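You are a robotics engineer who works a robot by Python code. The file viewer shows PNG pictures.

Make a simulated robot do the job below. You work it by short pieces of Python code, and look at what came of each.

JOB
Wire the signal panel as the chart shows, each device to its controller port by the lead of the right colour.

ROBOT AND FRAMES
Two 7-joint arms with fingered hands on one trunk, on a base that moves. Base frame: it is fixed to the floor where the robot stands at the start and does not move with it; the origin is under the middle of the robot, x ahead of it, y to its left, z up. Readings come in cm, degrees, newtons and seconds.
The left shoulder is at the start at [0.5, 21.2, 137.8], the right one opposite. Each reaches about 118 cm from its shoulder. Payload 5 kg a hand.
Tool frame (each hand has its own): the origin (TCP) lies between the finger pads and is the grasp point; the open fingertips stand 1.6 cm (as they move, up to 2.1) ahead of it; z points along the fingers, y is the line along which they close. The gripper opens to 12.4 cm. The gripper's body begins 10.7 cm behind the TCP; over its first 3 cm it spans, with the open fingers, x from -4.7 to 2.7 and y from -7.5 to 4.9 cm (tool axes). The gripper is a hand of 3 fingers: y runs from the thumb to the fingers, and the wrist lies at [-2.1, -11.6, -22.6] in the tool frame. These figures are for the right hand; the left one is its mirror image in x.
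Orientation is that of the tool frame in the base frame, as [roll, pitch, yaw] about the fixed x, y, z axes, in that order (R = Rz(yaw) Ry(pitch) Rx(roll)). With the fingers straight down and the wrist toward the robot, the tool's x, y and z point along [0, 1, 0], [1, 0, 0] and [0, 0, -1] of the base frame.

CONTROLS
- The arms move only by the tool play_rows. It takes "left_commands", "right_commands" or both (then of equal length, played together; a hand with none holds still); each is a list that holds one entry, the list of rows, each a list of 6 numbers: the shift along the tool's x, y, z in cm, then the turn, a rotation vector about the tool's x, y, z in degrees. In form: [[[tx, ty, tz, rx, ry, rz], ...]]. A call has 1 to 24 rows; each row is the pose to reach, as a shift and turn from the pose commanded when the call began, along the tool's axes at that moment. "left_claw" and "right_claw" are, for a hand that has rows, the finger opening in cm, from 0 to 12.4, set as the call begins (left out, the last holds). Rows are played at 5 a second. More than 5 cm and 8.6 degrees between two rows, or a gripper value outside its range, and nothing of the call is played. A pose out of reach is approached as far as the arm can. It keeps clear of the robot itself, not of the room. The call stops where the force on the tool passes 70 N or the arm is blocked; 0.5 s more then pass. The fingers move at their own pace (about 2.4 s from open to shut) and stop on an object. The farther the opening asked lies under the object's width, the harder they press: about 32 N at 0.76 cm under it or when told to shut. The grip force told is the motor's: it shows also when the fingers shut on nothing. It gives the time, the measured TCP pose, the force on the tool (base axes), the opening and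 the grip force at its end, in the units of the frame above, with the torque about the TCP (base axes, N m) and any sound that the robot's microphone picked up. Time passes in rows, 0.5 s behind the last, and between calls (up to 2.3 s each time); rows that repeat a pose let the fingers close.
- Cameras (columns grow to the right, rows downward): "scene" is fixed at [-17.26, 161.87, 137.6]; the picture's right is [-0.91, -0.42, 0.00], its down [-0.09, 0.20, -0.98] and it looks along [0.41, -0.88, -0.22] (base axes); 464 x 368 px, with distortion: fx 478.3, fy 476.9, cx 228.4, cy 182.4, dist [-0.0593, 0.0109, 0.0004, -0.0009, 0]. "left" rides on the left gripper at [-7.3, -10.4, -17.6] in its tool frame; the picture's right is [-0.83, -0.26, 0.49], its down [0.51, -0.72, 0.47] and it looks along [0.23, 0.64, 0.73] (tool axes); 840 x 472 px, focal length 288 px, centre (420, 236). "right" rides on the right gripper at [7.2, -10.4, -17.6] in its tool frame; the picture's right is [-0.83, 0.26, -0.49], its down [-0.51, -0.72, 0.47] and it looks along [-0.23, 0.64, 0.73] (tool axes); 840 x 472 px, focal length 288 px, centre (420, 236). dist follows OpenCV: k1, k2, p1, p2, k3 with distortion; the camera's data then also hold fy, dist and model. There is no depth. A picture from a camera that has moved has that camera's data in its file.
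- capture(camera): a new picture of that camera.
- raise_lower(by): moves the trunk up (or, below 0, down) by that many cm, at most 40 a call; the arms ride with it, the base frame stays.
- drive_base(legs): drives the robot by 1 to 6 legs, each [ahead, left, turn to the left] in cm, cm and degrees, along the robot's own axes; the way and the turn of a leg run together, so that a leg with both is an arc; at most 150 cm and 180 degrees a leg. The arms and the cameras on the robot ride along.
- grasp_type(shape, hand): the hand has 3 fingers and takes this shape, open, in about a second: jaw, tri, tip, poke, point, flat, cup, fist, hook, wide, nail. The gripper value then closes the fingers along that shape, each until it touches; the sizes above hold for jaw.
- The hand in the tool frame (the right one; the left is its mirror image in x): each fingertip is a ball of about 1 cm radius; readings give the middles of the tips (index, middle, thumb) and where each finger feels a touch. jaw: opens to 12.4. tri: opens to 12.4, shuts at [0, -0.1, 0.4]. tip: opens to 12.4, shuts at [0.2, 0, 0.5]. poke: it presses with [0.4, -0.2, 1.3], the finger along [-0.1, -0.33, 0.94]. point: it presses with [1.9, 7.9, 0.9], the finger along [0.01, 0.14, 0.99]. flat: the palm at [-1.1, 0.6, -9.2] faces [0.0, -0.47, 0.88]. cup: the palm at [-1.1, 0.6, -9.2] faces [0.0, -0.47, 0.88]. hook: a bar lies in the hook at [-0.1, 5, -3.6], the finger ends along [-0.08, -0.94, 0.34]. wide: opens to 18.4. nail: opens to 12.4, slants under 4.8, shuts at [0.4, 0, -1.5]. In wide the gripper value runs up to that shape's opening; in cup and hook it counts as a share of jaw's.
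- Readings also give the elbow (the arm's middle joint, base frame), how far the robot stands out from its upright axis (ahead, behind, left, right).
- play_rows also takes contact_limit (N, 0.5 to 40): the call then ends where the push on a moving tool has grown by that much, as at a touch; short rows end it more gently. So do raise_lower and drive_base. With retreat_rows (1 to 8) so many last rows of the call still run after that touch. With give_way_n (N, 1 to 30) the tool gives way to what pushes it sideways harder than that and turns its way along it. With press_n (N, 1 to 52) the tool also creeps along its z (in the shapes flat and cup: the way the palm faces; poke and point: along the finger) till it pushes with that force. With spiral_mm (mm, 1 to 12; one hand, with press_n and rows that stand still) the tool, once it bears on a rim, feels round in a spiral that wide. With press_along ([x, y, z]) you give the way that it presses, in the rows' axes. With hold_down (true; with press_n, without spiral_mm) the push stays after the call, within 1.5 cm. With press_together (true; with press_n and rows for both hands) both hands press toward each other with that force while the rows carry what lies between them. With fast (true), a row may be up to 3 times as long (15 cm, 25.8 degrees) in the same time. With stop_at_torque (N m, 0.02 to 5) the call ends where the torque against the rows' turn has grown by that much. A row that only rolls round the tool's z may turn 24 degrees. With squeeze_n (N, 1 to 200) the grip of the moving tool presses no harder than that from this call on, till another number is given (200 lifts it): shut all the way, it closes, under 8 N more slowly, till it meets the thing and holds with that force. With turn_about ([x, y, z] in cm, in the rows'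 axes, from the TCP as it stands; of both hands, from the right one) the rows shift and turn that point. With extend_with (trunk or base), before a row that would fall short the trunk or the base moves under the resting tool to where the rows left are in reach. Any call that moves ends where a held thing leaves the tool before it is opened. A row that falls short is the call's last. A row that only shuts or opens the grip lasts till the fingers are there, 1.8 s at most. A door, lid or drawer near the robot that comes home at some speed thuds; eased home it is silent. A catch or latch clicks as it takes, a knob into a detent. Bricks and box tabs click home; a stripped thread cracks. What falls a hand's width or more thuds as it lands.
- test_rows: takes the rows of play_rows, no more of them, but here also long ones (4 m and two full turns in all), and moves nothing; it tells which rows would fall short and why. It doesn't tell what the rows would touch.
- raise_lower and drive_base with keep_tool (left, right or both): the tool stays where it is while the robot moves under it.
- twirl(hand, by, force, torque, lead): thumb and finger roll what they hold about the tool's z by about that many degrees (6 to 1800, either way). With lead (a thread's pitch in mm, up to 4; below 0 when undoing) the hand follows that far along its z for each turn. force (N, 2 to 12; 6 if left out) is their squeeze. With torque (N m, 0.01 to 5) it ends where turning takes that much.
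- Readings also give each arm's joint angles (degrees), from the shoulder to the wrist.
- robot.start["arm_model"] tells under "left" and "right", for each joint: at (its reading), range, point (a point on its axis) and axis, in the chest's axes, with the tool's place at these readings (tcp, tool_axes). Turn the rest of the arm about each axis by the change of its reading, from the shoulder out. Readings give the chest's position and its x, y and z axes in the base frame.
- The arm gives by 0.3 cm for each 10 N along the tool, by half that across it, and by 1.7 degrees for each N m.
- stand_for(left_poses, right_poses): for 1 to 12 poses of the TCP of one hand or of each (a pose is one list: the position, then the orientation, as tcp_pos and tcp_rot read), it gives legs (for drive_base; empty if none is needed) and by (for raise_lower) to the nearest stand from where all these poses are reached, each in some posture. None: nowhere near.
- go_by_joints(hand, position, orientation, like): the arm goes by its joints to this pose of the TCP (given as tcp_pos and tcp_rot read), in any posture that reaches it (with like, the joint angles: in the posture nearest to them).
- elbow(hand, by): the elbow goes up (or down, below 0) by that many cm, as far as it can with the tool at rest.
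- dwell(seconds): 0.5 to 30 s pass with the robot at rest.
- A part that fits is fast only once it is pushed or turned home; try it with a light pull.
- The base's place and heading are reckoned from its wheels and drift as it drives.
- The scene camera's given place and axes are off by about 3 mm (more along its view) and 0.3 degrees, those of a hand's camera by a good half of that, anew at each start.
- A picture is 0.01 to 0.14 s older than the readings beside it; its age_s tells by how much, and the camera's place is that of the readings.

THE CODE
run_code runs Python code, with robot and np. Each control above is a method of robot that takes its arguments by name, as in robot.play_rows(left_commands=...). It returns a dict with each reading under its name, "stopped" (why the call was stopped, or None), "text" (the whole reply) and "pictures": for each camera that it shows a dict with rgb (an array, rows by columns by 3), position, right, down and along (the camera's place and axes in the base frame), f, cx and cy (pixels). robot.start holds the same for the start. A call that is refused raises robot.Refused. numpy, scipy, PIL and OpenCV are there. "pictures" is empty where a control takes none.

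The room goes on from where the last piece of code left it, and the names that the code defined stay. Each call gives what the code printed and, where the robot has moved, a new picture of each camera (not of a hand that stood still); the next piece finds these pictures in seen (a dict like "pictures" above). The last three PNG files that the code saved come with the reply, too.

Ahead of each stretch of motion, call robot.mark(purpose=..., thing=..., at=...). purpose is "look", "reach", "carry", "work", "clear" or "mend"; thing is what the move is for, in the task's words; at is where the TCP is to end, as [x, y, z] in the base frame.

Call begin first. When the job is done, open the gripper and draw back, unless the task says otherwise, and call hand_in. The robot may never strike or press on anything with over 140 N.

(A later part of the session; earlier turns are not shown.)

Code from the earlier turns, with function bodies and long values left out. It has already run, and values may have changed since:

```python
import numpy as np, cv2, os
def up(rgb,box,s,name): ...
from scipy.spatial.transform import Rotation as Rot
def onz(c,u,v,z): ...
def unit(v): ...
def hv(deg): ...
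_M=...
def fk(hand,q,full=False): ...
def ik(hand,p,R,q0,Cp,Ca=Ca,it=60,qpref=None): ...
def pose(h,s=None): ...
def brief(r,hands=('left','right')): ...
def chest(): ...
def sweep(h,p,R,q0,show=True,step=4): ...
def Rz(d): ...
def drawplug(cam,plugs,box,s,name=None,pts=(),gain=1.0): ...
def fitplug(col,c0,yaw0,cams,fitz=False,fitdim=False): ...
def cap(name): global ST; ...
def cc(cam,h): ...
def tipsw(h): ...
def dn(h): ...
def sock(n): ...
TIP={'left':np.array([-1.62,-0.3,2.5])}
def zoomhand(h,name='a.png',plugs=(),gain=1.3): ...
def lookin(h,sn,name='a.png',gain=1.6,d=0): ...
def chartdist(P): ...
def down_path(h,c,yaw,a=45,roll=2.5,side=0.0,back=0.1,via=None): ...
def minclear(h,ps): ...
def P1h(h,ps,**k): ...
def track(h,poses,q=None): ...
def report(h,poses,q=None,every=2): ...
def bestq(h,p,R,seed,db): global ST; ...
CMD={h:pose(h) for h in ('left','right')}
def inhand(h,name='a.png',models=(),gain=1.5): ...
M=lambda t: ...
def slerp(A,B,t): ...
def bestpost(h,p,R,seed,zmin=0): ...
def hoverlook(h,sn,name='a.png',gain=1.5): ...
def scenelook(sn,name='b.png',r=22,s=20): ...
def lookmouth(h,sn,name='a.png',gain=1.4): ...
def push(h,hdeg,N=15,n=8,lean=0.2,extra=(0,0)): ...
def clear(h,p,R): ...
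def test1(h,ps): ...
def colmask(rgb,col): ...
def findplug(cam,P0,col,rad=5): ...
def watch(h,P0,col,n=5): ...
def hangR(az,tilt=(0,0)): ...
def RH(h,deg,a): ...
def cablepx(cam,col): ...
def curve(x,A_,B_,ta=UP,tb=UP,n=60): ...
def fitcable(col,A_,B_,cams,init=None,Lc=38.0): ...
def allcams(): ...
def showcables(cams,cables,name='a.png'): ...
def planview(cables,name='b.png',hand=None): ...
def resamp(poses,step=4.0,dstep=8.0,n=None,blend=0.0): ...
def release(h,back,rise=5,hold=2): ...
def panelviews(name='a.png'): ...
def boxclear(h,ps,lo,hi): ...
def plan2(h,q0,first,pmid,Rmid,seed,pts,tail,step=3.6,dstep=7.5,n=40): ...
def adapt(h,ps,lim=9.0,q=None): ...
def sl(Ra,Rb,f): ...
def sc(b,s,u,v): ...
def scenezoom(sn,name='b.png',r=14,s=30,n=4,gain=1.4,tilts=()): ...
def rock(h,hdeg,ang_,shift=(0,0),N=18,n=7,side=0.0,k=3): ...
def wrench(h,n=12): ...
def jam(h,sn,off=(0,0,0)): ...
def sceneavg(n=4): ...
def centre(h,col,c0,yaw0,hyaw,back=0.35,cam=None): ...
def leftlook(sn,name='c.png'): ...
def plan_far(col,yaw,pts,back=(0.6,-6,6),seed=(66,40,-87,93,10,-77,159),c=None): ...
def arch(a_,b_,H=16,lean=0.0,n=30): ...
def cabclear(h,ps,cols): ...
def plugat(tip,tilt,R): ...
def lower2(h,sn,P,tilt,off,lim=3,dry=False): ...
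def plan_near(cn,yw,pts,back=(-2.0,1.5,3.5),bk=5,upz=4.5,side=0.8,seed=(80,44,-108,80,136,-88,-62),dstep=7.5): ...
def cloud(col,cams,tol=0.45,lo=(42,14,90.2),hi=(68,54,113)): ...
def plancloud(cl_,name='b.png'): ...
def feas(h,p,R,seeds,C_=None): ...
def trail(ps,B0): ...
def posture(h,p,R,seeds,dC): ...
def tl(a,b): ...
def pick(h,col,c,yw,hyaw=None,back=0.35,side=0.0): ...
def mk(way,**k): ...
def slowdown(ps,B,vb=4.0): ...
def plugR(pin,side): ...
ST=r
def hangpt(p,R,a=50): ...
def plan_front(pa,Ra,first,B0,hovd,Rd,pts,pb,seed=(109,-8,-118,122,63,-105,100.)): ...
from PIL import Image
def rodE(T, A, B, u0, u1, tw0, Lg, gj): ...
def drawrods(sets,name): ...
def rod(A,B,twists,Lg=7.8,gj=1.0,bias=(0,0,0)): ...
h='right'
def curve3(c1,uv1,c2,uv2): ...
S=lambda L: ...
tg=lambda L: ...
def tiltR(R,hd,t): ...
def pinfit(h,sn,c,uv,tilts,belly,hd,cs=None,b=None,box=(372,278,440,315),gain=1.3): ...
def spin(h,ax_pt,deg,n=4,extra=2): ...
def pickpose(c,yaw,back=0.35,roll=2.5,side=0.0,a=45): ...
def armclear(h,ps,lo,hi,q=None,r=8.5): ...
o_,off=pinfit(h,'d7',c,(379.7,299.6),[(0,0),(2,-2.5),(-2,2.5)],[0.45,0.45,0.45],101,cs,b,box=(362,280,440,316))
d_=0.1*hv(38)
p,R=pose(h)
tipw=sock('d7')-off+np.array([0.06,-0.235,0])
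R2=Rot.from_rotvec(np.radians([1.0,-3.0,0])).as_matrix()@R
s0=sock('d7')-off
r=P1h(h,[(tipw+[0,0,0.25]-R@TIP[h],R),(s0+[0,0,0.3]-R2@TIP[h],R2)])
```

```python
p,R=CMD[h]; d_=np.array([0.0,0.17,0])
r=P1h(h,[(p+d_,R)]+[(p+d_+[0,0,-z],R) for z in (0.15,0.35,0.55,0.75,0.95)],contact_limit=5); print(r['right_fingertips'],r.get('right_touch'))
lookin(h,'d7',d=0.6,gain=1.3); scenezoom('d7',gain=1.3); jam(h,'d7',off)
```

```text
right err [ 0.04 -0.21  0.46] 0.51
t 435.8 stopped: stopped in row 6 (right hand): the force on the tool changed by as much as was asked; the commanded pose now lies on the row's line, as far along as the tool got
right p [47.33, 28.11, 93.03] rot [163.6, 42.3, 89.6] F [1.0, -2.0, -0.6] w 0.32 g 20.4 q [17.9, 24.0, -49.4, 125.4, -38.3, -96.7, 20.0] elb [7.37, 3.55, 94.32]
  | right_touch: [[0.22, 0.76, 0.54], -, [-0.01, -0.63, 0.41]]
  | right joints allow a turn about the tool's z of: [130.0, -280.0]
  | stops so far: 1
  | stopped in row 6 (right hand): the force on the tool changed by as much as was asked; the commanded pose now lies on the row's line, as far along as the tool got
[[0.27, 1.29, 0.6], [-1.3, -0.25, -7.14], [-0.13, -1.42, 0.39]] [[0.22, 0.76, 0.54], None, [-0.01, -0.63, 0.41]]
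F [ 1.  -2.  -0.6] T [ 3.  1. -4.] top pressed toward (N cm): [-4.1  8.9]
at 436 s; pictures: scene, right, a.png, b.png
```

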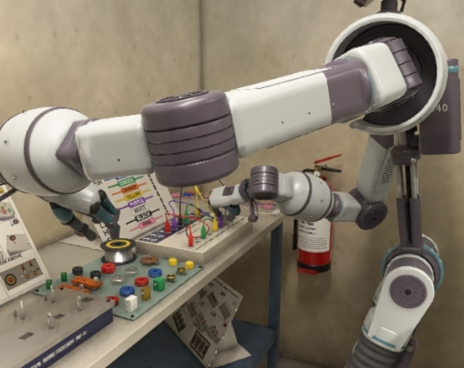

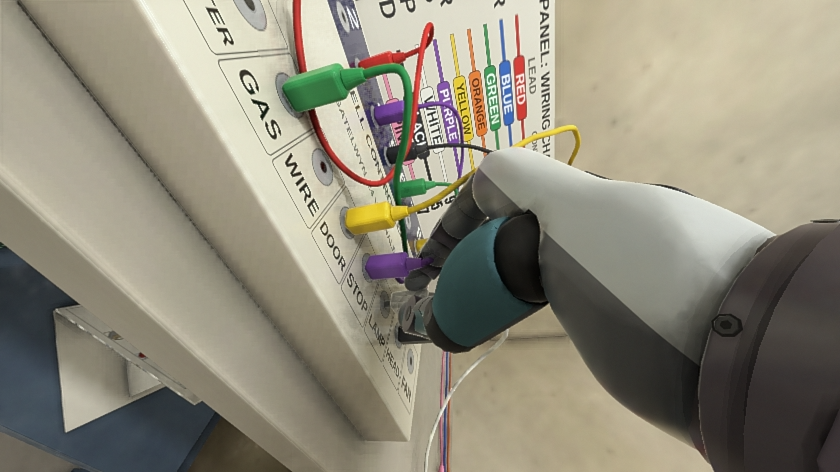

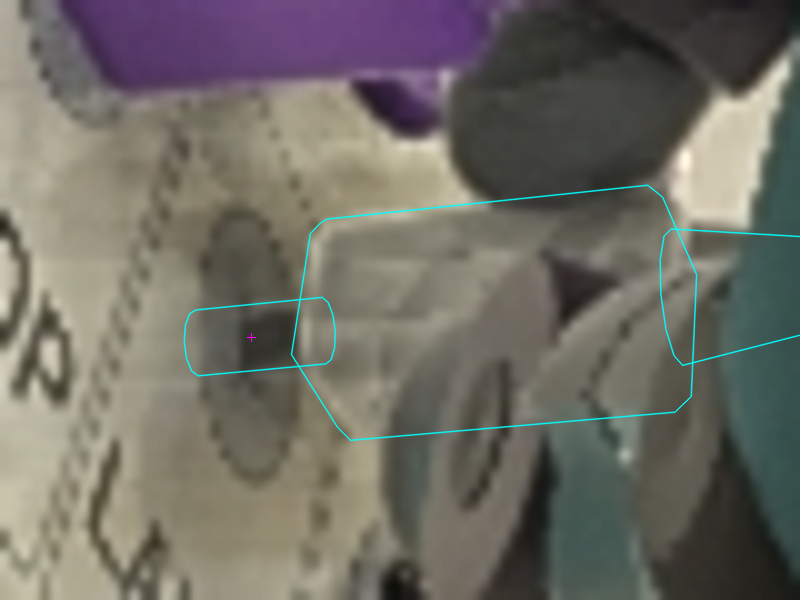

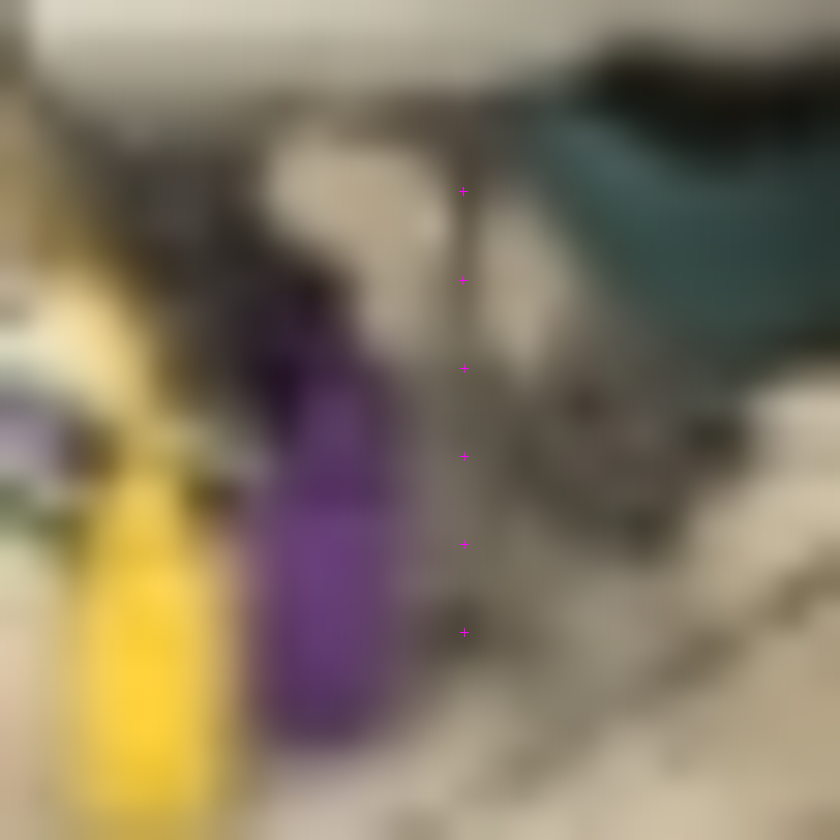

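```python
r=push(h,101,N=18,lean=0.15,n=9,extra=tuple(0.12*hv(191)[:2]))
lookin(h,'d7',d=0.0,gain=1.3); scenezoom('d7',gain=1.3); jam(h,'d7',off)
```

```text
right err [-0.05  0.22 -0.78] 0.46
t 437.7 stopped: None
right p [47.19, 28.16, 92.25] rot [163.0, 42.2, 89.2] F [2.6, 0.3, 15.9] w 0.32 g 21.3 q [17.2, 24.2, -49.5, 124.8, -38.9, -95.5, 21.1] elb [6.73, 3.57, 94.21]
  | left_mean force: [-0.19, -0.15, 0.15]
  | right_mean force: [2.9, 0.46, 13.51]
  | right_touch: [[0.01, 0.71, 0.46], -, [-0.13, -0.55, 0.37]]
  | right joints allow a turn about the tool's z of: [130.0, -270.0]
  | heard: snap
  | stops so far: 1
SNAP [[0.27, 1.29, 0.6], [-1.3, -0.25, -7.14], [-0.3, -1.4, 0.32]]
F [ 2.6  0.3 15.9] T [ 14. -10. -10.] top pressed toward (N cm): [-1.4 28.1]
at 438 s; pictures: scene, right, a.png, b.png
```

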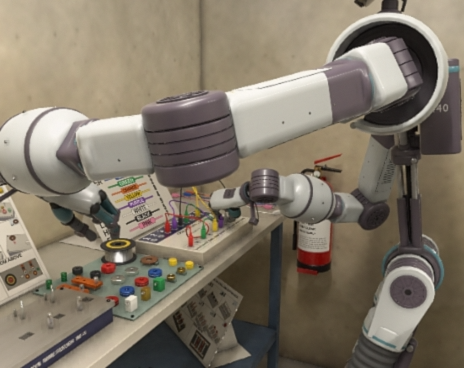

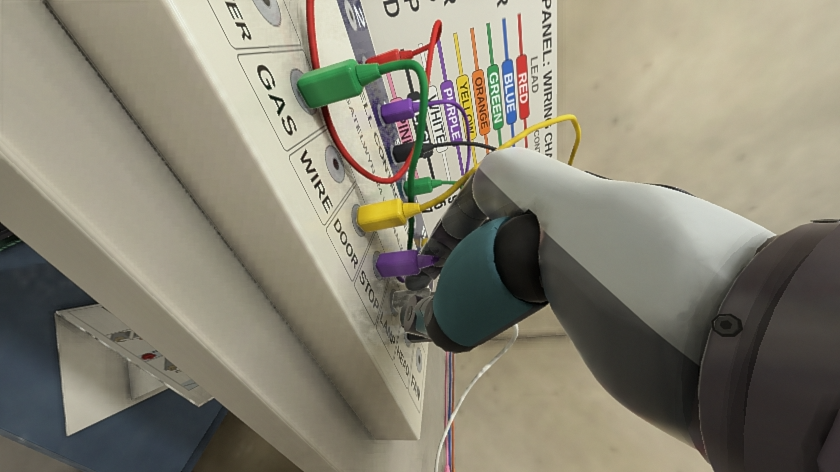

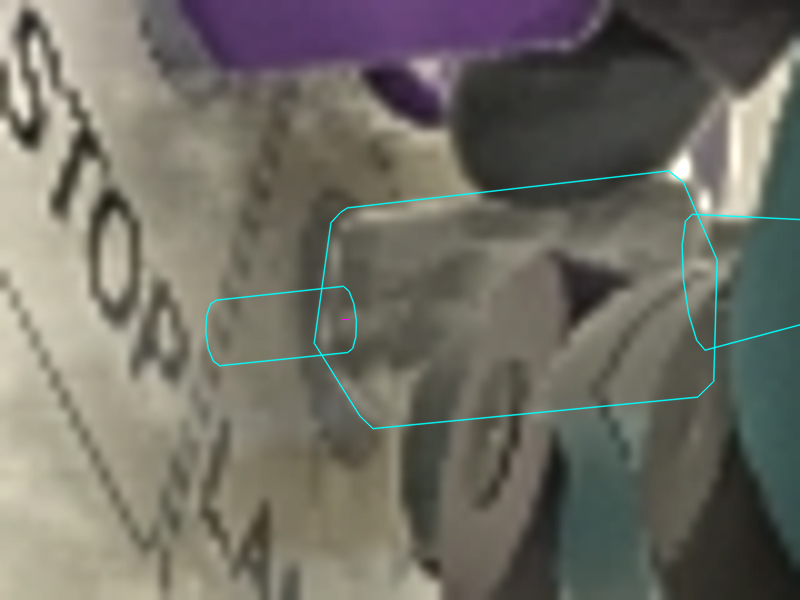

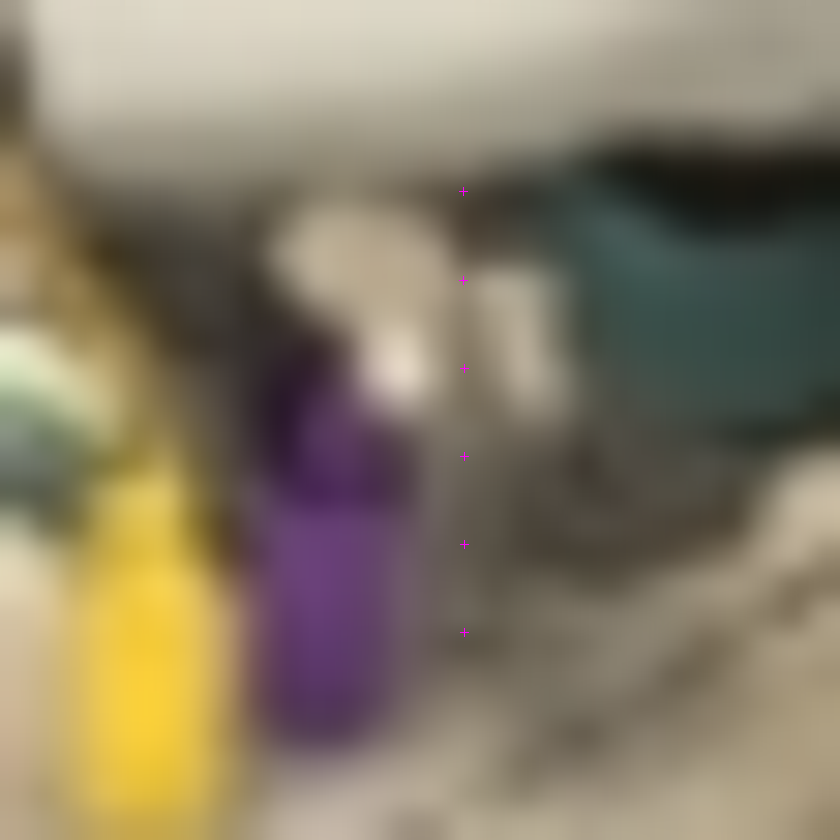

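```python
cs=sceneavg(6); up(cs['rgb'],(235,190,300,225),16,'b.png')
import itertools
def allik(h,p,R,n=60):
    C,A=chest(); rg=_M[h]['rg']; out=[]; rs=np.random.RandomState(1)
    for i in range(n):
        q,ok=ik(h,p,R,rg[:,0]+(rg[:,1]-rg[:,0])*(0.15+0.7*rs.rand(7)),C,A,it=80)
        if ok:
            m=np.min(np.minimum(q-rg[:,0],rg[:,1]-q)); E=C+A@fk(h,q,True)[2][3]
            if all(np.abs(q-o[1]).max()>20 for o in out): out.append((m,q,E))
    for m,q,E in sorted(out,key=lambda o:(np.sign(o[1][5]),o[2][2])): print(round(m),np.round(q),np.round(E))
    return out
for yw_ in (250,225):
    g,Rg=pickpose((44.2,-6.3),yw_); print(yw_); allik(h,g,Rg)
```

```text
250
0 [  41.  -18.   45.   81.  -88. -115.  164.] [ 25.  33. 101.]
0 [  73.   48.  -98.   81.   88. -115. -107.] [ 27. -13. 124.]
0 [ 100.   35. -147.   81.  116.  -90. -113.] [ 36.  -6. 137.]
0 [ 41. -18.  45.  81.  92. 115. -16.] [ 25.  33. 101.]
2 [  75.   48. -102.   81.  -90.  113.   73.] [ 28. -13. 125.]
13 [  89.   44. -126.   81.  -78.  102.   71.] [ 32. -11. 131.]
0 [100. -12. 147.  81.  10.  65.  21.] [ 44.  28. 138.]
225
0 [  69.   48.  -89.   68.   99. -115.  -96.] [ 27. -13. 122.]
12 [  86.   45. -120.   68.  116. -103. -100.] [ 31. -11. 129.]
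0 [  97.   37. -147.   68.  134.  -92. -108.] [ 36.  -7. 135.]
0 [ 61. -16.  75.  68.  81. 115.   5.] [ 35.  30. 111.]
7 [ 77. -16. 105.  68.  58.  99.  11.] [ 40.  30. 122.]
0 [ 68.  48. -89.  68. -81. 115.  84.] [ 27. -13. 122.]
8 [  80.   47. -110.   68.  -69.  107.   81.] [ 29. -12. 127.]
0 [ 97.  -2. 147.  68.  20.  82.  31.] [ 44.  20. 135.]
at 438 s; pictures: b.png
```

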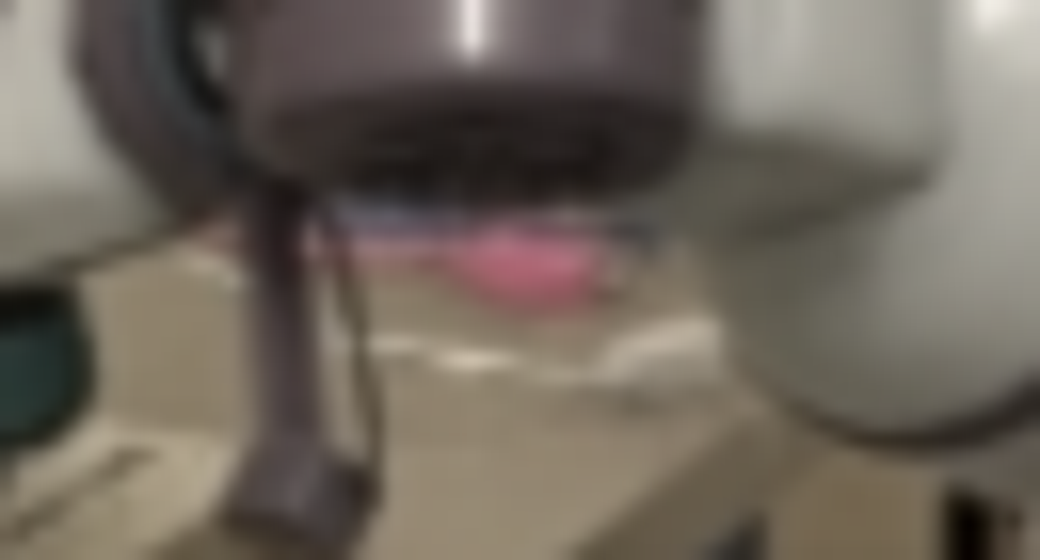

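```python
cn=onz(cs,*sc((235,190),16,675,352),86.83); print(cn,onz(cs,*sc((235,190),16,590,378),86.4),onz(cs,*sc((235,190),16,470,360),86.3),onz(cs,*sc((235,190),16,535,268),86.83))
hold,(p0,R0)=release(h,101,hold=3)
ps,gn,p1=plan_near(cn,232,[(41,27,99),(41,15,104),(44,6,100)],back=(-1.5,2.2,4.6),bk=4.5,upz=5,seed=(86,45,-120,70,-64,100,80))
ps=hold+adapt(h,ps,12); tr=report(h,ps); print(len(ps),test1(h,ps[:24]))
print(cabclear(h,ps,['black'])); print('arm-table',min(armclear(h,ps,(38.85,-20,82),(93,150,86.1))),'arm-cables',armclear(h,ps,(46,22,84),(62,53,110)))
```

```text
[40.7  -3.19 86.83] [42.27 -1.67 86.4 ] [45.51 -2.2  86.3 ] [46.33 -8.72 86.83]
0 ok [47. 28. 92.] [ 17.  24. -50. 125. -39. -95.  21.] dq 0 E [ 7.  3. 94.] W [ 30.  39. 107.]
2 ok [47. 28. 92.] [ 17.  24. -50. 125. -39. -95.  21.] dq 0 E [ 7.  3. 94.] W [ 30.  39. 107.]
4 ok [45. 30. 97.] [ 19.  24. -49. 132. -32. -99.  13.] dq 5 E [ 8.  3. 95.] W [ 28.  39. 113.]
6 ok [43. 29. 98.] [ 15.  35. -52. 138. -35. -85.  17.] dq 7 E [ 4. -5. 98.] W [ 22.  34. 111.]
8 ok [42. 27. 99.] [ 12.  48. -54. 142. -37. -70.  20.] dq 7 E [  2. -13. 104.] W [ 19.  27. 110.]
10 ok [ 41.  25. 100.] [ 12.  60. -54. 144. -38. -55.  22.] dq 8 E [  1. -20. 112.] W [ 18.  21. 110.]
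12 ok [ 41.  22. 101.] [ 13.  74. -53. 143. -38. -38.  27.] dq 9 E [ -0. -25. 122.] W [ 19.  14. 111.]
14 ok [ 41.  18. 103.] [ 14.  87. -49. 140. -41. -17.  37.] dq 11 E [ -1. -27. 133.] W [ 22.   6. 115.]
16 ok [ 41.  15. 103.] [ 23.  92. -53. 137. -63.  -2.  64.] dq 18 E [ -2. -27. 138.] W [ 25.   1. 117.]
18 ok [ 42.  14. 103.] [ 60.  92. -86. 133. -49.   9.  52.] dq 5 E [ -3. -27. 137.] W [ 28.  -1. 118.]
20 ok [ 43.  10. 102.] [ 63.  90. -81. 124. -51.  32.  59.] dq 11 E [ -1. -27. 136.] W [ 34.  -6. 120.]
22 ok [ 44.   7. 100.] [ 66.  84. -80. 115. -55.  52.  67.] dq 10 E [  4. -27. 134.] W [ 41.  -7. 121.]
24 ok [44.  5. 99.] [ 69.  77. -80. 107. -59.  68.  74.] dq 8 E [  9. -25. 132.] W [ 47.  -7. 121.]
26 ok [44.  4. 97.] [ 72.  70. -82. 100. -64.  82.  79.] dq 7 E [ 14. -23. 130.] W [ 53.  -4. 120.]
28 ok [44.  3. 96.] [ 75.  63. -86.  95. -68.  94.  83.] dq 6 E [ 19. -21. 129.] W [ 57.  -1. 117.]
30 ok [44.  2. 94.] [ 76.  56. -90.  89. -72. 104.  86.] dq 5 E [ 24. -17. 128.] W [ 61.   3. 114.]
32 ok [44.  1. 93.] [ 76.  49. -95.  82. -75. 113.  89.] dq 4 E [ 28. -14. 126.] W [ 63.   7. 109.]
33 ok [44.  0. 92.] [ 76.  48. -96.  80. -76. 115.  90.] dq 2 E [ 28. -13. 126.] W [ 64.   7. 107.]
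{'chart': (13.7, 22, 33), 'wall': (23.9, 22, 33), 'panel': (0.2, 0, 0), 'table': (4.1, 0, 0)}
34 every row is in reach
[4.0, 4.0, 4.0, 4.3, 5.6, 5.2, 4.9, 4.8, 4.8, 4.8, 4.7, 4.7, 4.9, 5.5, 6.6, 7.6, 8.4, 8.9, 9.4, 10.7, 11.6, 12.2, 12.8, 13.3, 13.8, 14.2, 14.5, 14.8, 14.7, 14.2, 13.8, 13.5, 13.2, 13.1]
arm-table 15.1 arm-cables [10.8, 10.8, 10.8, 11.2, 13.1, 16.0, 18.4, 20.3, 21.6, 22.3, 22.5, 22.6, 22.6, 22.9, 23.6, 24.2, 24.7, 24.9, 25.3, 25.7, 26.1, 26.3, 26.2, 25.9, 25.3, 24.2, 22.6, 20.7, 18.4, 16.1, 13.8, 11.6, 9.9, 9.3]
at 438 s; pictures: scene
```

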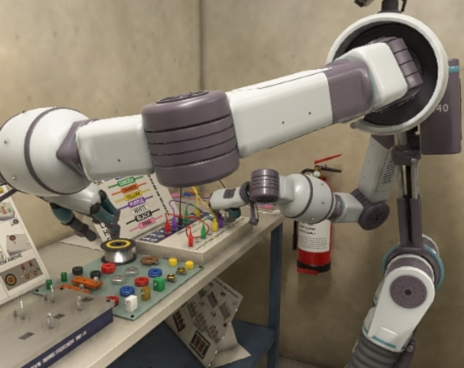

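```python
SA=[(86,45,-120,70,-64,100,80)]
for yw_ in (195,210,225,240):
    o_=[]
    for a_ in (45,52):
        g,Rg=pickpose(cn,yw_,a=a_); o_.append(posture(h,g,Rg,SA,(0,0,0)))
    print(yw_,o_)
g,Rg=pickpose(cn,220); sweep(h,g,Rg,SA[0],step=3);
```

```text
195 ['m22 ymin-16 z116-134', 'm17 ymin-14 z117-132']
210 ['m20 ymin-15 z118-135', 'm15 ymin-13 z121-133']
225 ['m17 ymin-14 z120-136', 'm15 ymin-12 z122-133']
240 ['m14 ymin-13 z123-135', 'm13 ymin-11 z124-134']
[  98.   40. -145.   76.  -45.   89.   79.] [ 34.  -9. 136.]
[  93.   45. -133.   76.  -53.   94.   84.] [ 32. -11. 133.]
[  86.   48. -120.   76.  -61.   99.   87.] [ 29. -13. 130.]
[  78.   50. -106.   76.  -67.  104.   90.] [ 27. -14. 126.]
[ 70.  51. -93.  76. -74. 110.  92.] [ 25. -15. 123.]
at 438 s; pictures: none, as the robot has not moved
```

```python
hold,(p0,R0)=release(h,101,hold=3)
ps,gn,p1=plan_near(cn,222,[(42,27,100),(44,16,105),(48,6,102)],back=(-1.5,2.2,4.6),bk=4.0,upz=4.5,seed=(92,45,-131,80,-54,97,84),dstep=8.2)
ps=hold+adapt(h,ps,13); tr=track(h,ps); print(len(ps),test1(h,ps[:24]),np.round([x['E'] for x in tr]).min(0),np.round(tr[-1]['q']),min(cabclear(h,ps,['black'])),minclear(h,ps[5:]))
robot.mark(purpose='clear',thing='white lead plug in LAMP socket',at=[float(x) for x in p1])
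r=P1h(h,ps[:6],rc=2.2,quiet=True); assert not r['stopped']
ar=cap(h)[0]; Image.fromarray(ar['rgb']).save('c.png')
robot.mark(purpose='reach',thing='near plug of the white lead',at=[float(x) for x in gn])
k=6+(len(ps)-6)//2; t=test1(h,ps[6:k]); print(t); assert 'every row' in t
r=P1h(h,ps[6:k],quiet=True); assert not r['stopped']; print(r['right_joint angles'],r['right_elbow'])
t=test1(h,ps[k:]); print(t); tr=track(h,ps[k:]); print(np.round([x['E'] for x in tr]).min(0),np.round(tr[-1]['q'])); assert 'every row' in t
r=P1h(h,ps[k:]); cs=sceneavg(); up(cs['rgb'],(160,160,310,250),7,'b.png')
```

```text
30 every row is in reach [ -1. -27.  94.] [ 72.  49. -89.  75. -74. 115.  94.] 3.1 {'chart': (14.7, 22, 24), 'wall': (22.8, 22, 24), 'panel': (5.8, 0, 0), 'table': (4.4, 6, 24)}
every row is in reach
[19.7, 85.3, -33.3, 117.6, -51.8, 36.2, 66.9] [0.17, -26.99, 132.88]
every row is in reach
[  2. -26. 118.] [ 72.  49. -90.  75. -74. 115.  94.]
right err [-0.11  0.2  -0.  ] 0.18
t 447.0 stopped: None
right p [44.29, -0.52, 91.99] rot [-176.7, -45.0, -140.3] F [0.5, -0.1, 0.0] w 2.29 g 0.0 q [71.4, 49.1, -88.4, 75.8, -73.9, 115.5, 94.2] elb [26.95, -13.53, 123.18]
  | right joints allow a turn about the tool's z of: [80.0, -70.0]
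  | stops so far: 1
at 447 s; pictures: scene, right, c.png, b.png
```

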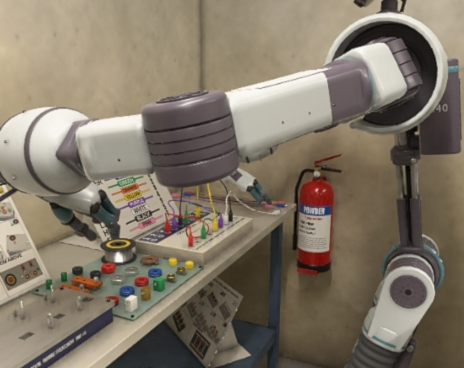

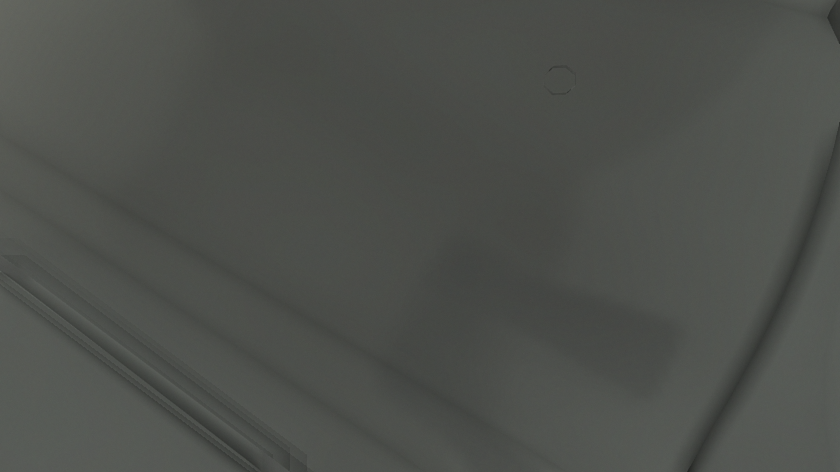

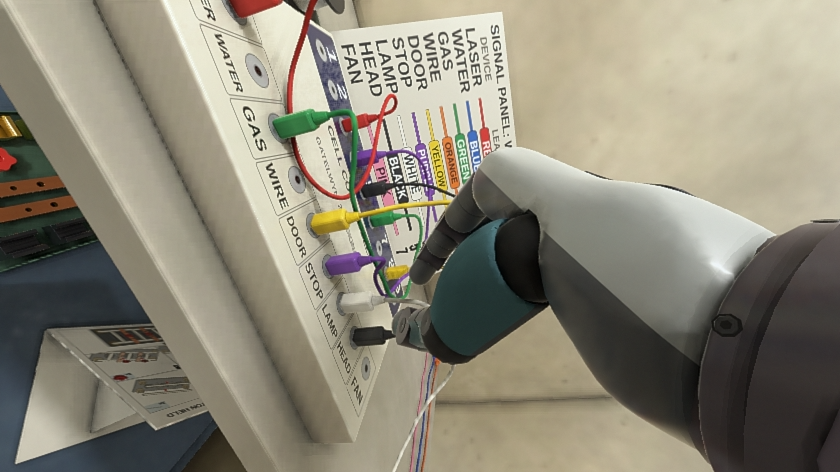

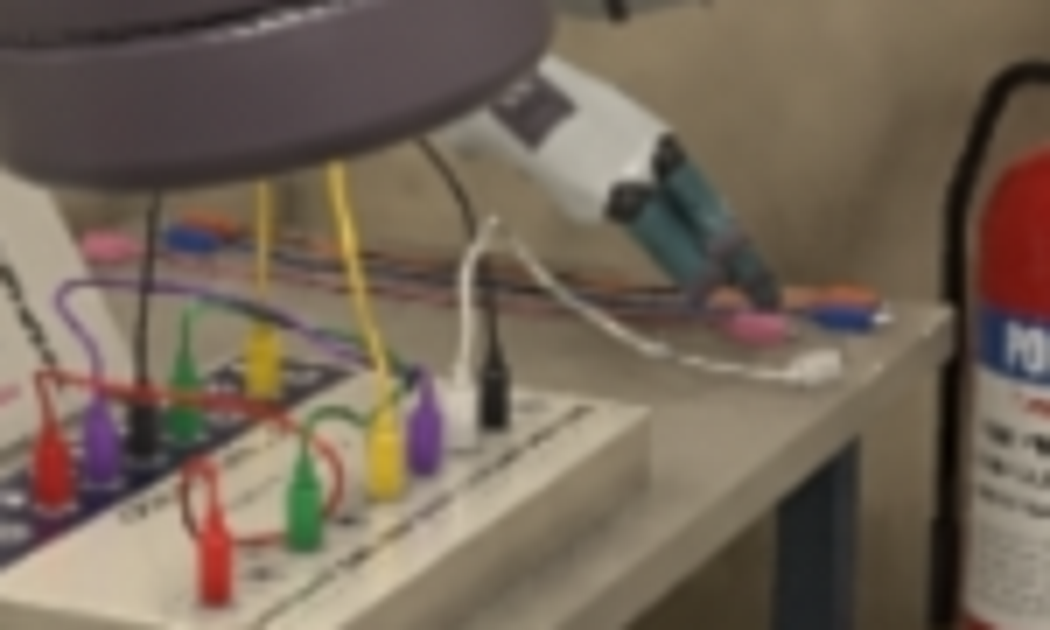

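```python
def camarm(q):
    T,Ax,pts,axs=fk(h,q,True); cam_=T+Ax@np.array([7.2,-10.4,-17.6]); u=unit(pts[3]-pts[5]); v=cam_-pts[5]; al=v@u
    # least distance of the line of sight to the forearm's axis
    L=np.array([cam_*(1-f)+T*f for f in np.linspace(0,0.6,13)])-pts[5]; s=np.clip(L@u,0,40); dd=np.linalg.norm(L-np.outer(s,u),axis=1); i=np.argmin(dd)
    return round(al,1),round(np.linalg.norm(v-al*u),1),'| sight',round(s[i],1),round(dd[i],1)
print('now',camarm(ST['right_joint angles']))
print('c3',camarm([88,17,-122,53,-13,88,8]),'old near',camarm([80,44,-108,80,136,-88,-62]))
cn=onz(cs,*sc((160,160),7,818,368),86.83); print(cn)
for yw_ in (195,210,225):
    g,Rg=pickpose(cn,yw_); print(yw_)
    for q,E in sweep(h,g,Rg,SA[0],show=False,step=3)[::3]: print('  ',np.round(q),np.round(E),camarm(q))
```

```text
now (np.float64(10.4), np.float64(2.2), '| sight', np.float64(10.4), np.float64(2.2))
c3 (np.float64(-0.7), np.float64(10.6), '| sight', np.float64(0.0), np.float64(10.6)) old near (np.float64(9.4), np.float64(4.9), '| sight', np.float64(9.4), np.float64(4.9))
[40.52 -2.36 86.83]
195
   [  98.   45. -146.   71.  -30.   85.   87.] [ 32. -12. 136.] (np.float64(9.0), np.float64(5.6), '| sight', np.float64(9.0), np.float64(5.6))
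   [  92.   49. -134.   71.  -38.   88.   93.] [ 29. -14. 133.] (np.float64(9.5), np.float64(4.8), '| sight', np.float64(9.5), np.float64(4.8))
   [  86.   52. -120.   71.  -46.   92.   97.] [ 27. -16. 130.] (np.float64(9.8), np.float64(4.0), '| sight', np.float64(9.8), np.float64(4.0))
   [  78.   54. -107.   71.  -53.   96.  100.] [ 25. -16. 127.] (np.float64(10.1), np.float64(3.2), '| sight', np.float64(10.1), np.float64(3.2))
   [ 70.  55. -93.  71. -59. 101. 103.] [ 23. -17. 124.] (np.float64(10.3), np.float64(2.5), '| sight', np.float64(10.3), np.float64(2.5))
   [ 62.  55. -79.  71. -65. 105. 106.] [ 22. -17. 121.] (np.float64(10.5), np.float64(1.7), '| sight', np.float64(10.5), np.float64(1.7))
   [ 54.  53. -66.  71. -72. 110. 108.] [ 20. -16. 118.] (np.float64(10.6), np.float64(0.8), '| sight', np.float64(10.6), np.float64(0.8))
210
   [  98.   42. -144.   74.  -40.   88.   84.] [ 33. -10. 135.] (np.float64(9.0), np.float64(5.7), '| sight', np.float64(9.0), np.float64(5.7))
   [  92.   47. -131.   74.  -48.   92.   89.] [ 31. -13. 132.] (np.float64(9.5), np.float64(4.7), '| sight', np.float64(9.5), np.float64(4.7))
   [  85.   50. -118.   74.  -55.   97.   92.] [ 28. -14. 129.] (np.float64(9.9), np.float64(3.8), '| sight', np.float64(9.9), np.float64(3.8))
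   [  77.   52. -105.   74.  -62.  102.   95.] [ 26. -15. 126.] (np.float64(10.2), np.float64(2.9), '| sight', np.float64(10.2), np.float64(2.9))
   [ 69.  53. -91.  74. -68. 107.  98.] [ 24. -15. 123.] (np.float64(10.4), np.float64(2.1), '| sight', np.float64(10.4), np.float64(2.1))
   [ 61.  52. -77.  74. -75. 112.  99.] [ 23. -15. 119.] (np.float64(10.5), np.float64(1.4), '| sight', np.float64(10.5), np.float64(1.4))
225
   [  99.   39. -146.   79.  -48.   88.   79.] [ 35.  -8. 137.] (np.float64(8.6), np.float64(6.2), '| sight', np.float64(8.6), np.float64(6.2))
   [  94.   44. -134.   79.  -56.   93.   83.] [ 32. -11. 133.] (np.float64(9.3), np.float64(5.2), '| sight', np.float64(9.3), np.float64(5.2))
   [  87.   47. -121.   79.  -63.   99.   87.] [ 30. -13. 130.] (np.float64(9.7), np.float64(4.3), '| sight', np.float64(9.7), np.float64(4.3))
   [  79.   50. -107.   79.  -70.  105.   89.] [ 28. -14. 126.] (np.float64(10.1), np.float64(3.5), '| sight', np.float64(10.1), np.float64(3.5))
   [ 70.  51. -94.  79. -76. 110.  91.] [ 26. -14. 123.] (np.float64(10.3), np.float64(2.8), '| sight', np.float64(10.3), np.float64(2.8))
at 447 s; pictures: none, as the robot has not moved
```

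```python
r=robot.elbow(hand='right',by=12); ST=r; brief(r,[h]); CMD[h]=(pose(h)[0],CMD[h][1]); print(camarm(ST['right_joint angles']))
cam=cc(cap(h)[0],h); drawplug(cam,[(cn,Rz(222))],(300,230,480,360),5,'a.png',gain=1.1)
```

```text
t 448.9 stopped: None
right p [44.32, -0.55, 91.99] rot [-176.8, -44.9, -140.2] F [0.9, -0.1, 0.4] w 2.29 g 0.0 q [97.3, 41.6, -134.6, 75.6, -50.5, 96.7, 83.9] elb [33.66, -9.09, 135.89]
  | stops so far: 1
(np.float64(9.5), np.float64(4.7), '| sight', np.float64(9.5), np.float64(4.7))
at 449 s; pictures: scene, a.png
```

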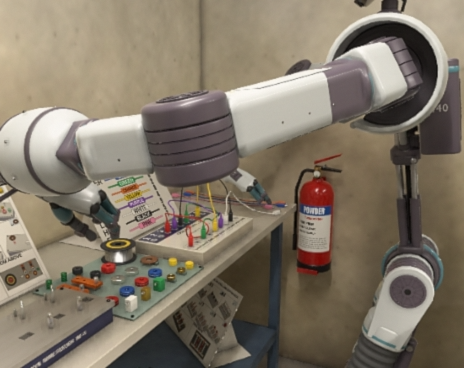

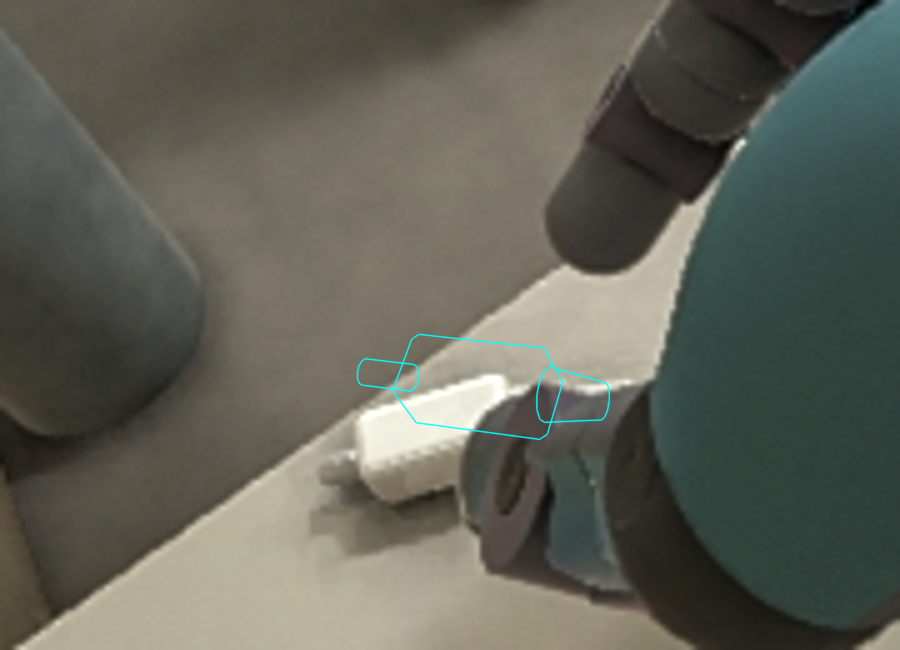

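```python
c0=onz(cam,387.5,317,86.8); print(c0,[onz(cam,*sc((300,230),5,*u),86.15) for u in ((20,648),(300,447),(560,268))])
c2,y2,_=fitplug('white',c0,247,[cam]); print(c2,y2)
A_=drawplug(cam,[(c0,Rz(247))],(355,295,430,340),13,None,gain=1.0); B_=drawplug(cam,[(c2,Rz(y2))],(355,295,430,340),13,None,gain=1.0); Image.fromarray(np.vstack([A_,B_])).save('a.png')
Image.fromarray(cam['rgb']).save('b.png')
```

```text
[40.93 -3.46 86.8 ] [array([ 38.86, -11.85,  86.15]), array([38.8 , -5.8 , 86.15]), array([38.89,  0.3 , 86.15])]
[40.32 -3.35 86.8 ] 257.3782579921872
at 449 s; pictures: a.png, b.png
```

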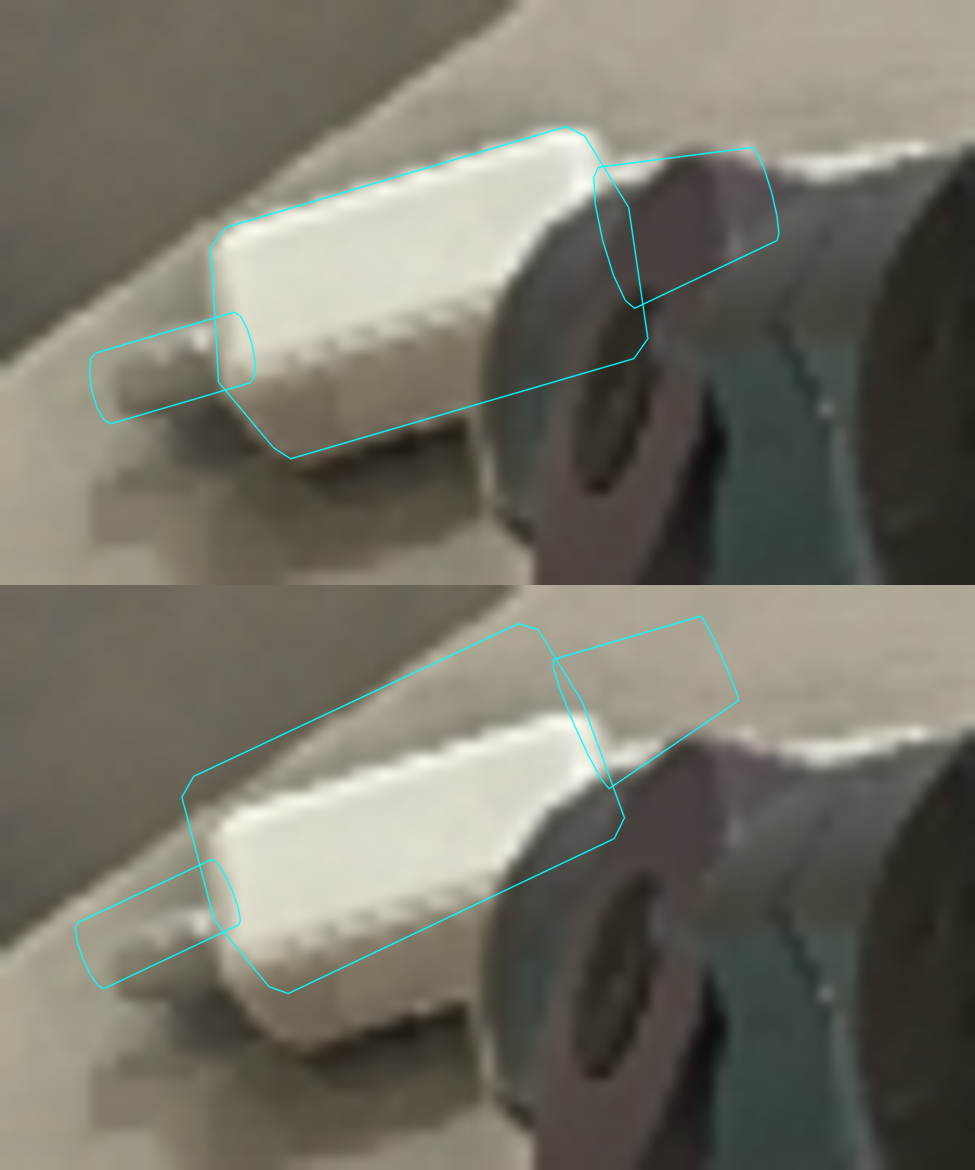

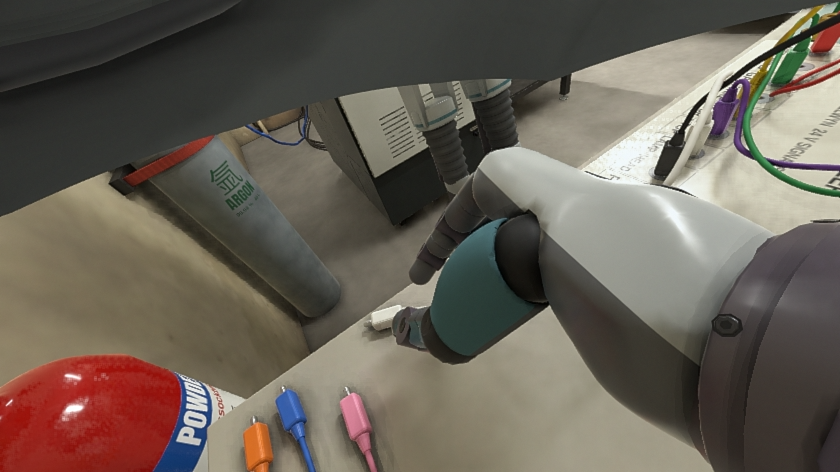

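```python
cw=np.array([40.98,-3.42,86.8]); yw=245
fast,slow=down_path(h,cw,yw,back=0.35,roll=2.0); t=test1(h,fast+slow); tr=track(h,fast+slow); print(t,minclear(h,fast+slow),np.round(tr[-1]['q']),camarm(tr[-1]['q'])); assert 'every row' in t
r=P1h(h,fast); assert not r['stopped']
cz=zoomhand(h,'a.png',[(cw,Rz(yw))],gain=1.0); t_=np.array(tipsw(h)); print(t_[[0,2]],(t_[0]+t_[2])/2-cw+0.35*hv(yw))
```

```text
every row is in reach {'chart': (14.5, 22, 0), 'wall': (23.5, 22, 0), 'panel': (9.1, 18, 9), 'table': (-0.4, 6, 10)} [  96.   40. -139.   85.  -66.   93.   75.] (np.float64(8.5), np.float64(6.3), '| sight', np.float64(8.5), np.float64(6.3))
right err [-0.11  0.18 -0.06] 0.29
t 450.4 stopped: None
right p [41.05, -2.49, 88.33] rot [-176.9, -45.0, -117.4] F [0.1, 0.5, 0.5] w 2.29 g 0.0 q [93.6, 43.6, -131.3, 86.1, -70.2, 97.8, 77.9] elb [32.35, -10.32, 133.38]
  | right joints allow a turn about the tool's z of: [90.0, -250.0]
  | stops so far: 1
[[38.91 -2.05 88.  ]
 [42.95 -3.69 88.1 ]] [-0.2   0.23  1.25]
at 450 s; pictures: scene, right, a.png
```

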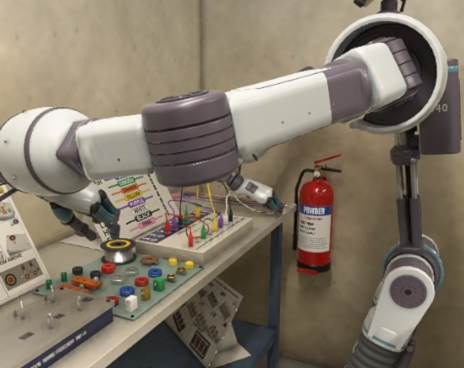

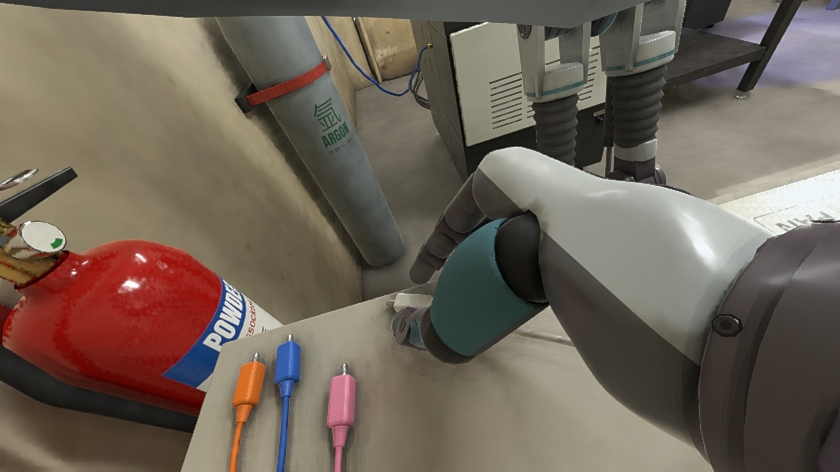

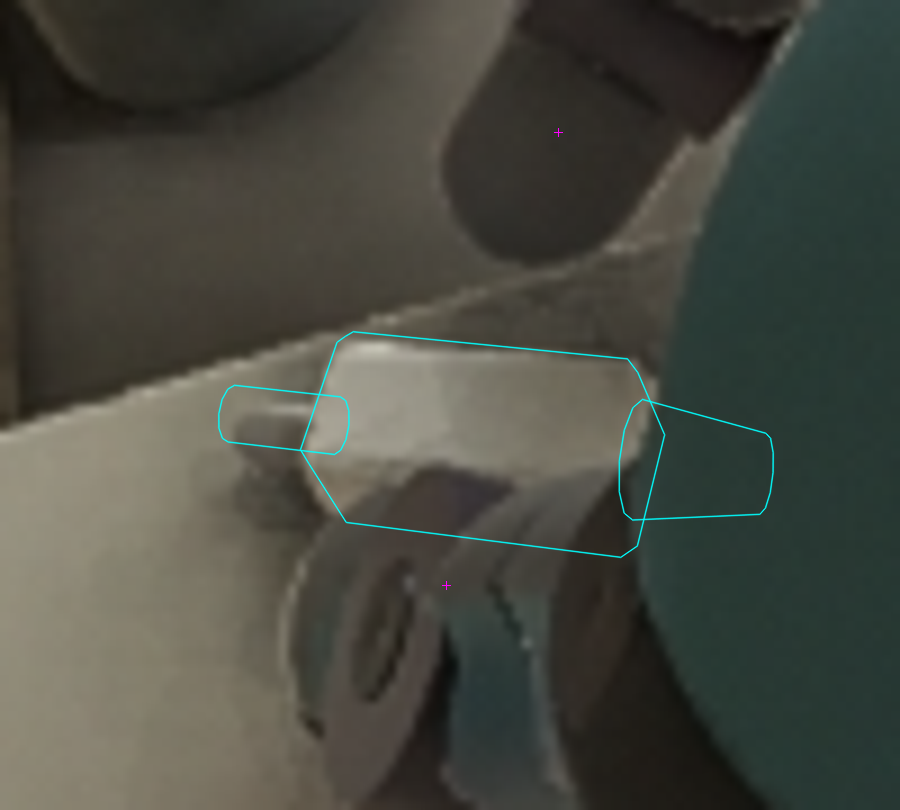

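```python
def grip2(h,slow,d,sq=18,w=1.7):
    slow=[(s_+d,R_) for s_,R_ in slow]
    r=P1h(h,slow,contact_limit=3,quiet=True,**{h[0]+'c':1.95}); R=slow[-1][1]; CMD[h]=(pose(h)[0],R); print('touch',np.array(tipsw(h))[[0,2]],r.get(h+'_touch'))
    p,R=CMD[h]; r=P1h(h,[(p,R)]*4,press_n=3.5,press_along=dn(h),quiet=True,**{h[0]+'c':w-0.08}); CMD[h]=(pose(h)[0],R); t_=np.array(tipsw(h)); print('narrow',t_[[0,2]],r.get(h+'_touch'),r[h+'_gripper_width'],r[h+'_wrist_force'])
    return t_
def shut(h,sq=18):
    p,R=CMD[h]; r=P1h(h,[(p,R)]*5,squeeze_n=sq,press_n=4,press_along=dn(h),**{h[0]+'c':0}); CMD[h]=(pose(h)[0],R); print(r[h+'_fingertips'],np.array(tipsw(h))[[0,2]]); return r
t_=grip2(h,slow,np.array([0.12,-0.15,0]))
if t_[0][2]<87.35 and t_[2][2]<87.5: r=shut(h,18)
cz=zoomhand(h,'a.png',[(cw,Rz(yw))],gain=1.2)
```

```text
touch [[39.23 -2.35 87.18]
 [43.   -3.96 87.29]] [None, None, [-0.78, -2.33, 1.47]]
narrow [[39.54 -2.42 87.25]
 [42.45 -3.62 87.47]] [[0.12, 0.95, 0.65], None, [-0.42, -1.33, 1.15]] 1.28 [-0.1, 1.0, 4.2]
right err [ 0.03 -0.04 -0.04] 0.1
t 455.8 stopped: None
right p [41.13, -2.75, 87.49] rot [-177.3, -45.0, -116.9] F [1.2, 0.0, 3.3] w 1.32 g 18.4 q [92.7, 43.2, -131.2, 85.1, -70.6, 97.4, 77.3] elb [32.79, -10.27, 132.65]
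  | left_mean force: [0.33, 0.06, 0.02]
  | right_mean force: [0.93, -0.36, 4.07]
  | right_touch: [[0.21, 0.62, 0.42], -, [0.01, -0.89, 0.62]]
  | right joints allow a turn about the tool's z of: [90.0, -250.0]
  | stops so far: 1
[[0.33, 1.35, 0.5], [-1.19, -0.37, -6.96], [0.11, -1.5, 0.2]] [[39.66 -2.71 87.33]
 [42.4  -3.58 87.48]]
at 456 s; pictures: scene, right, a.png
```

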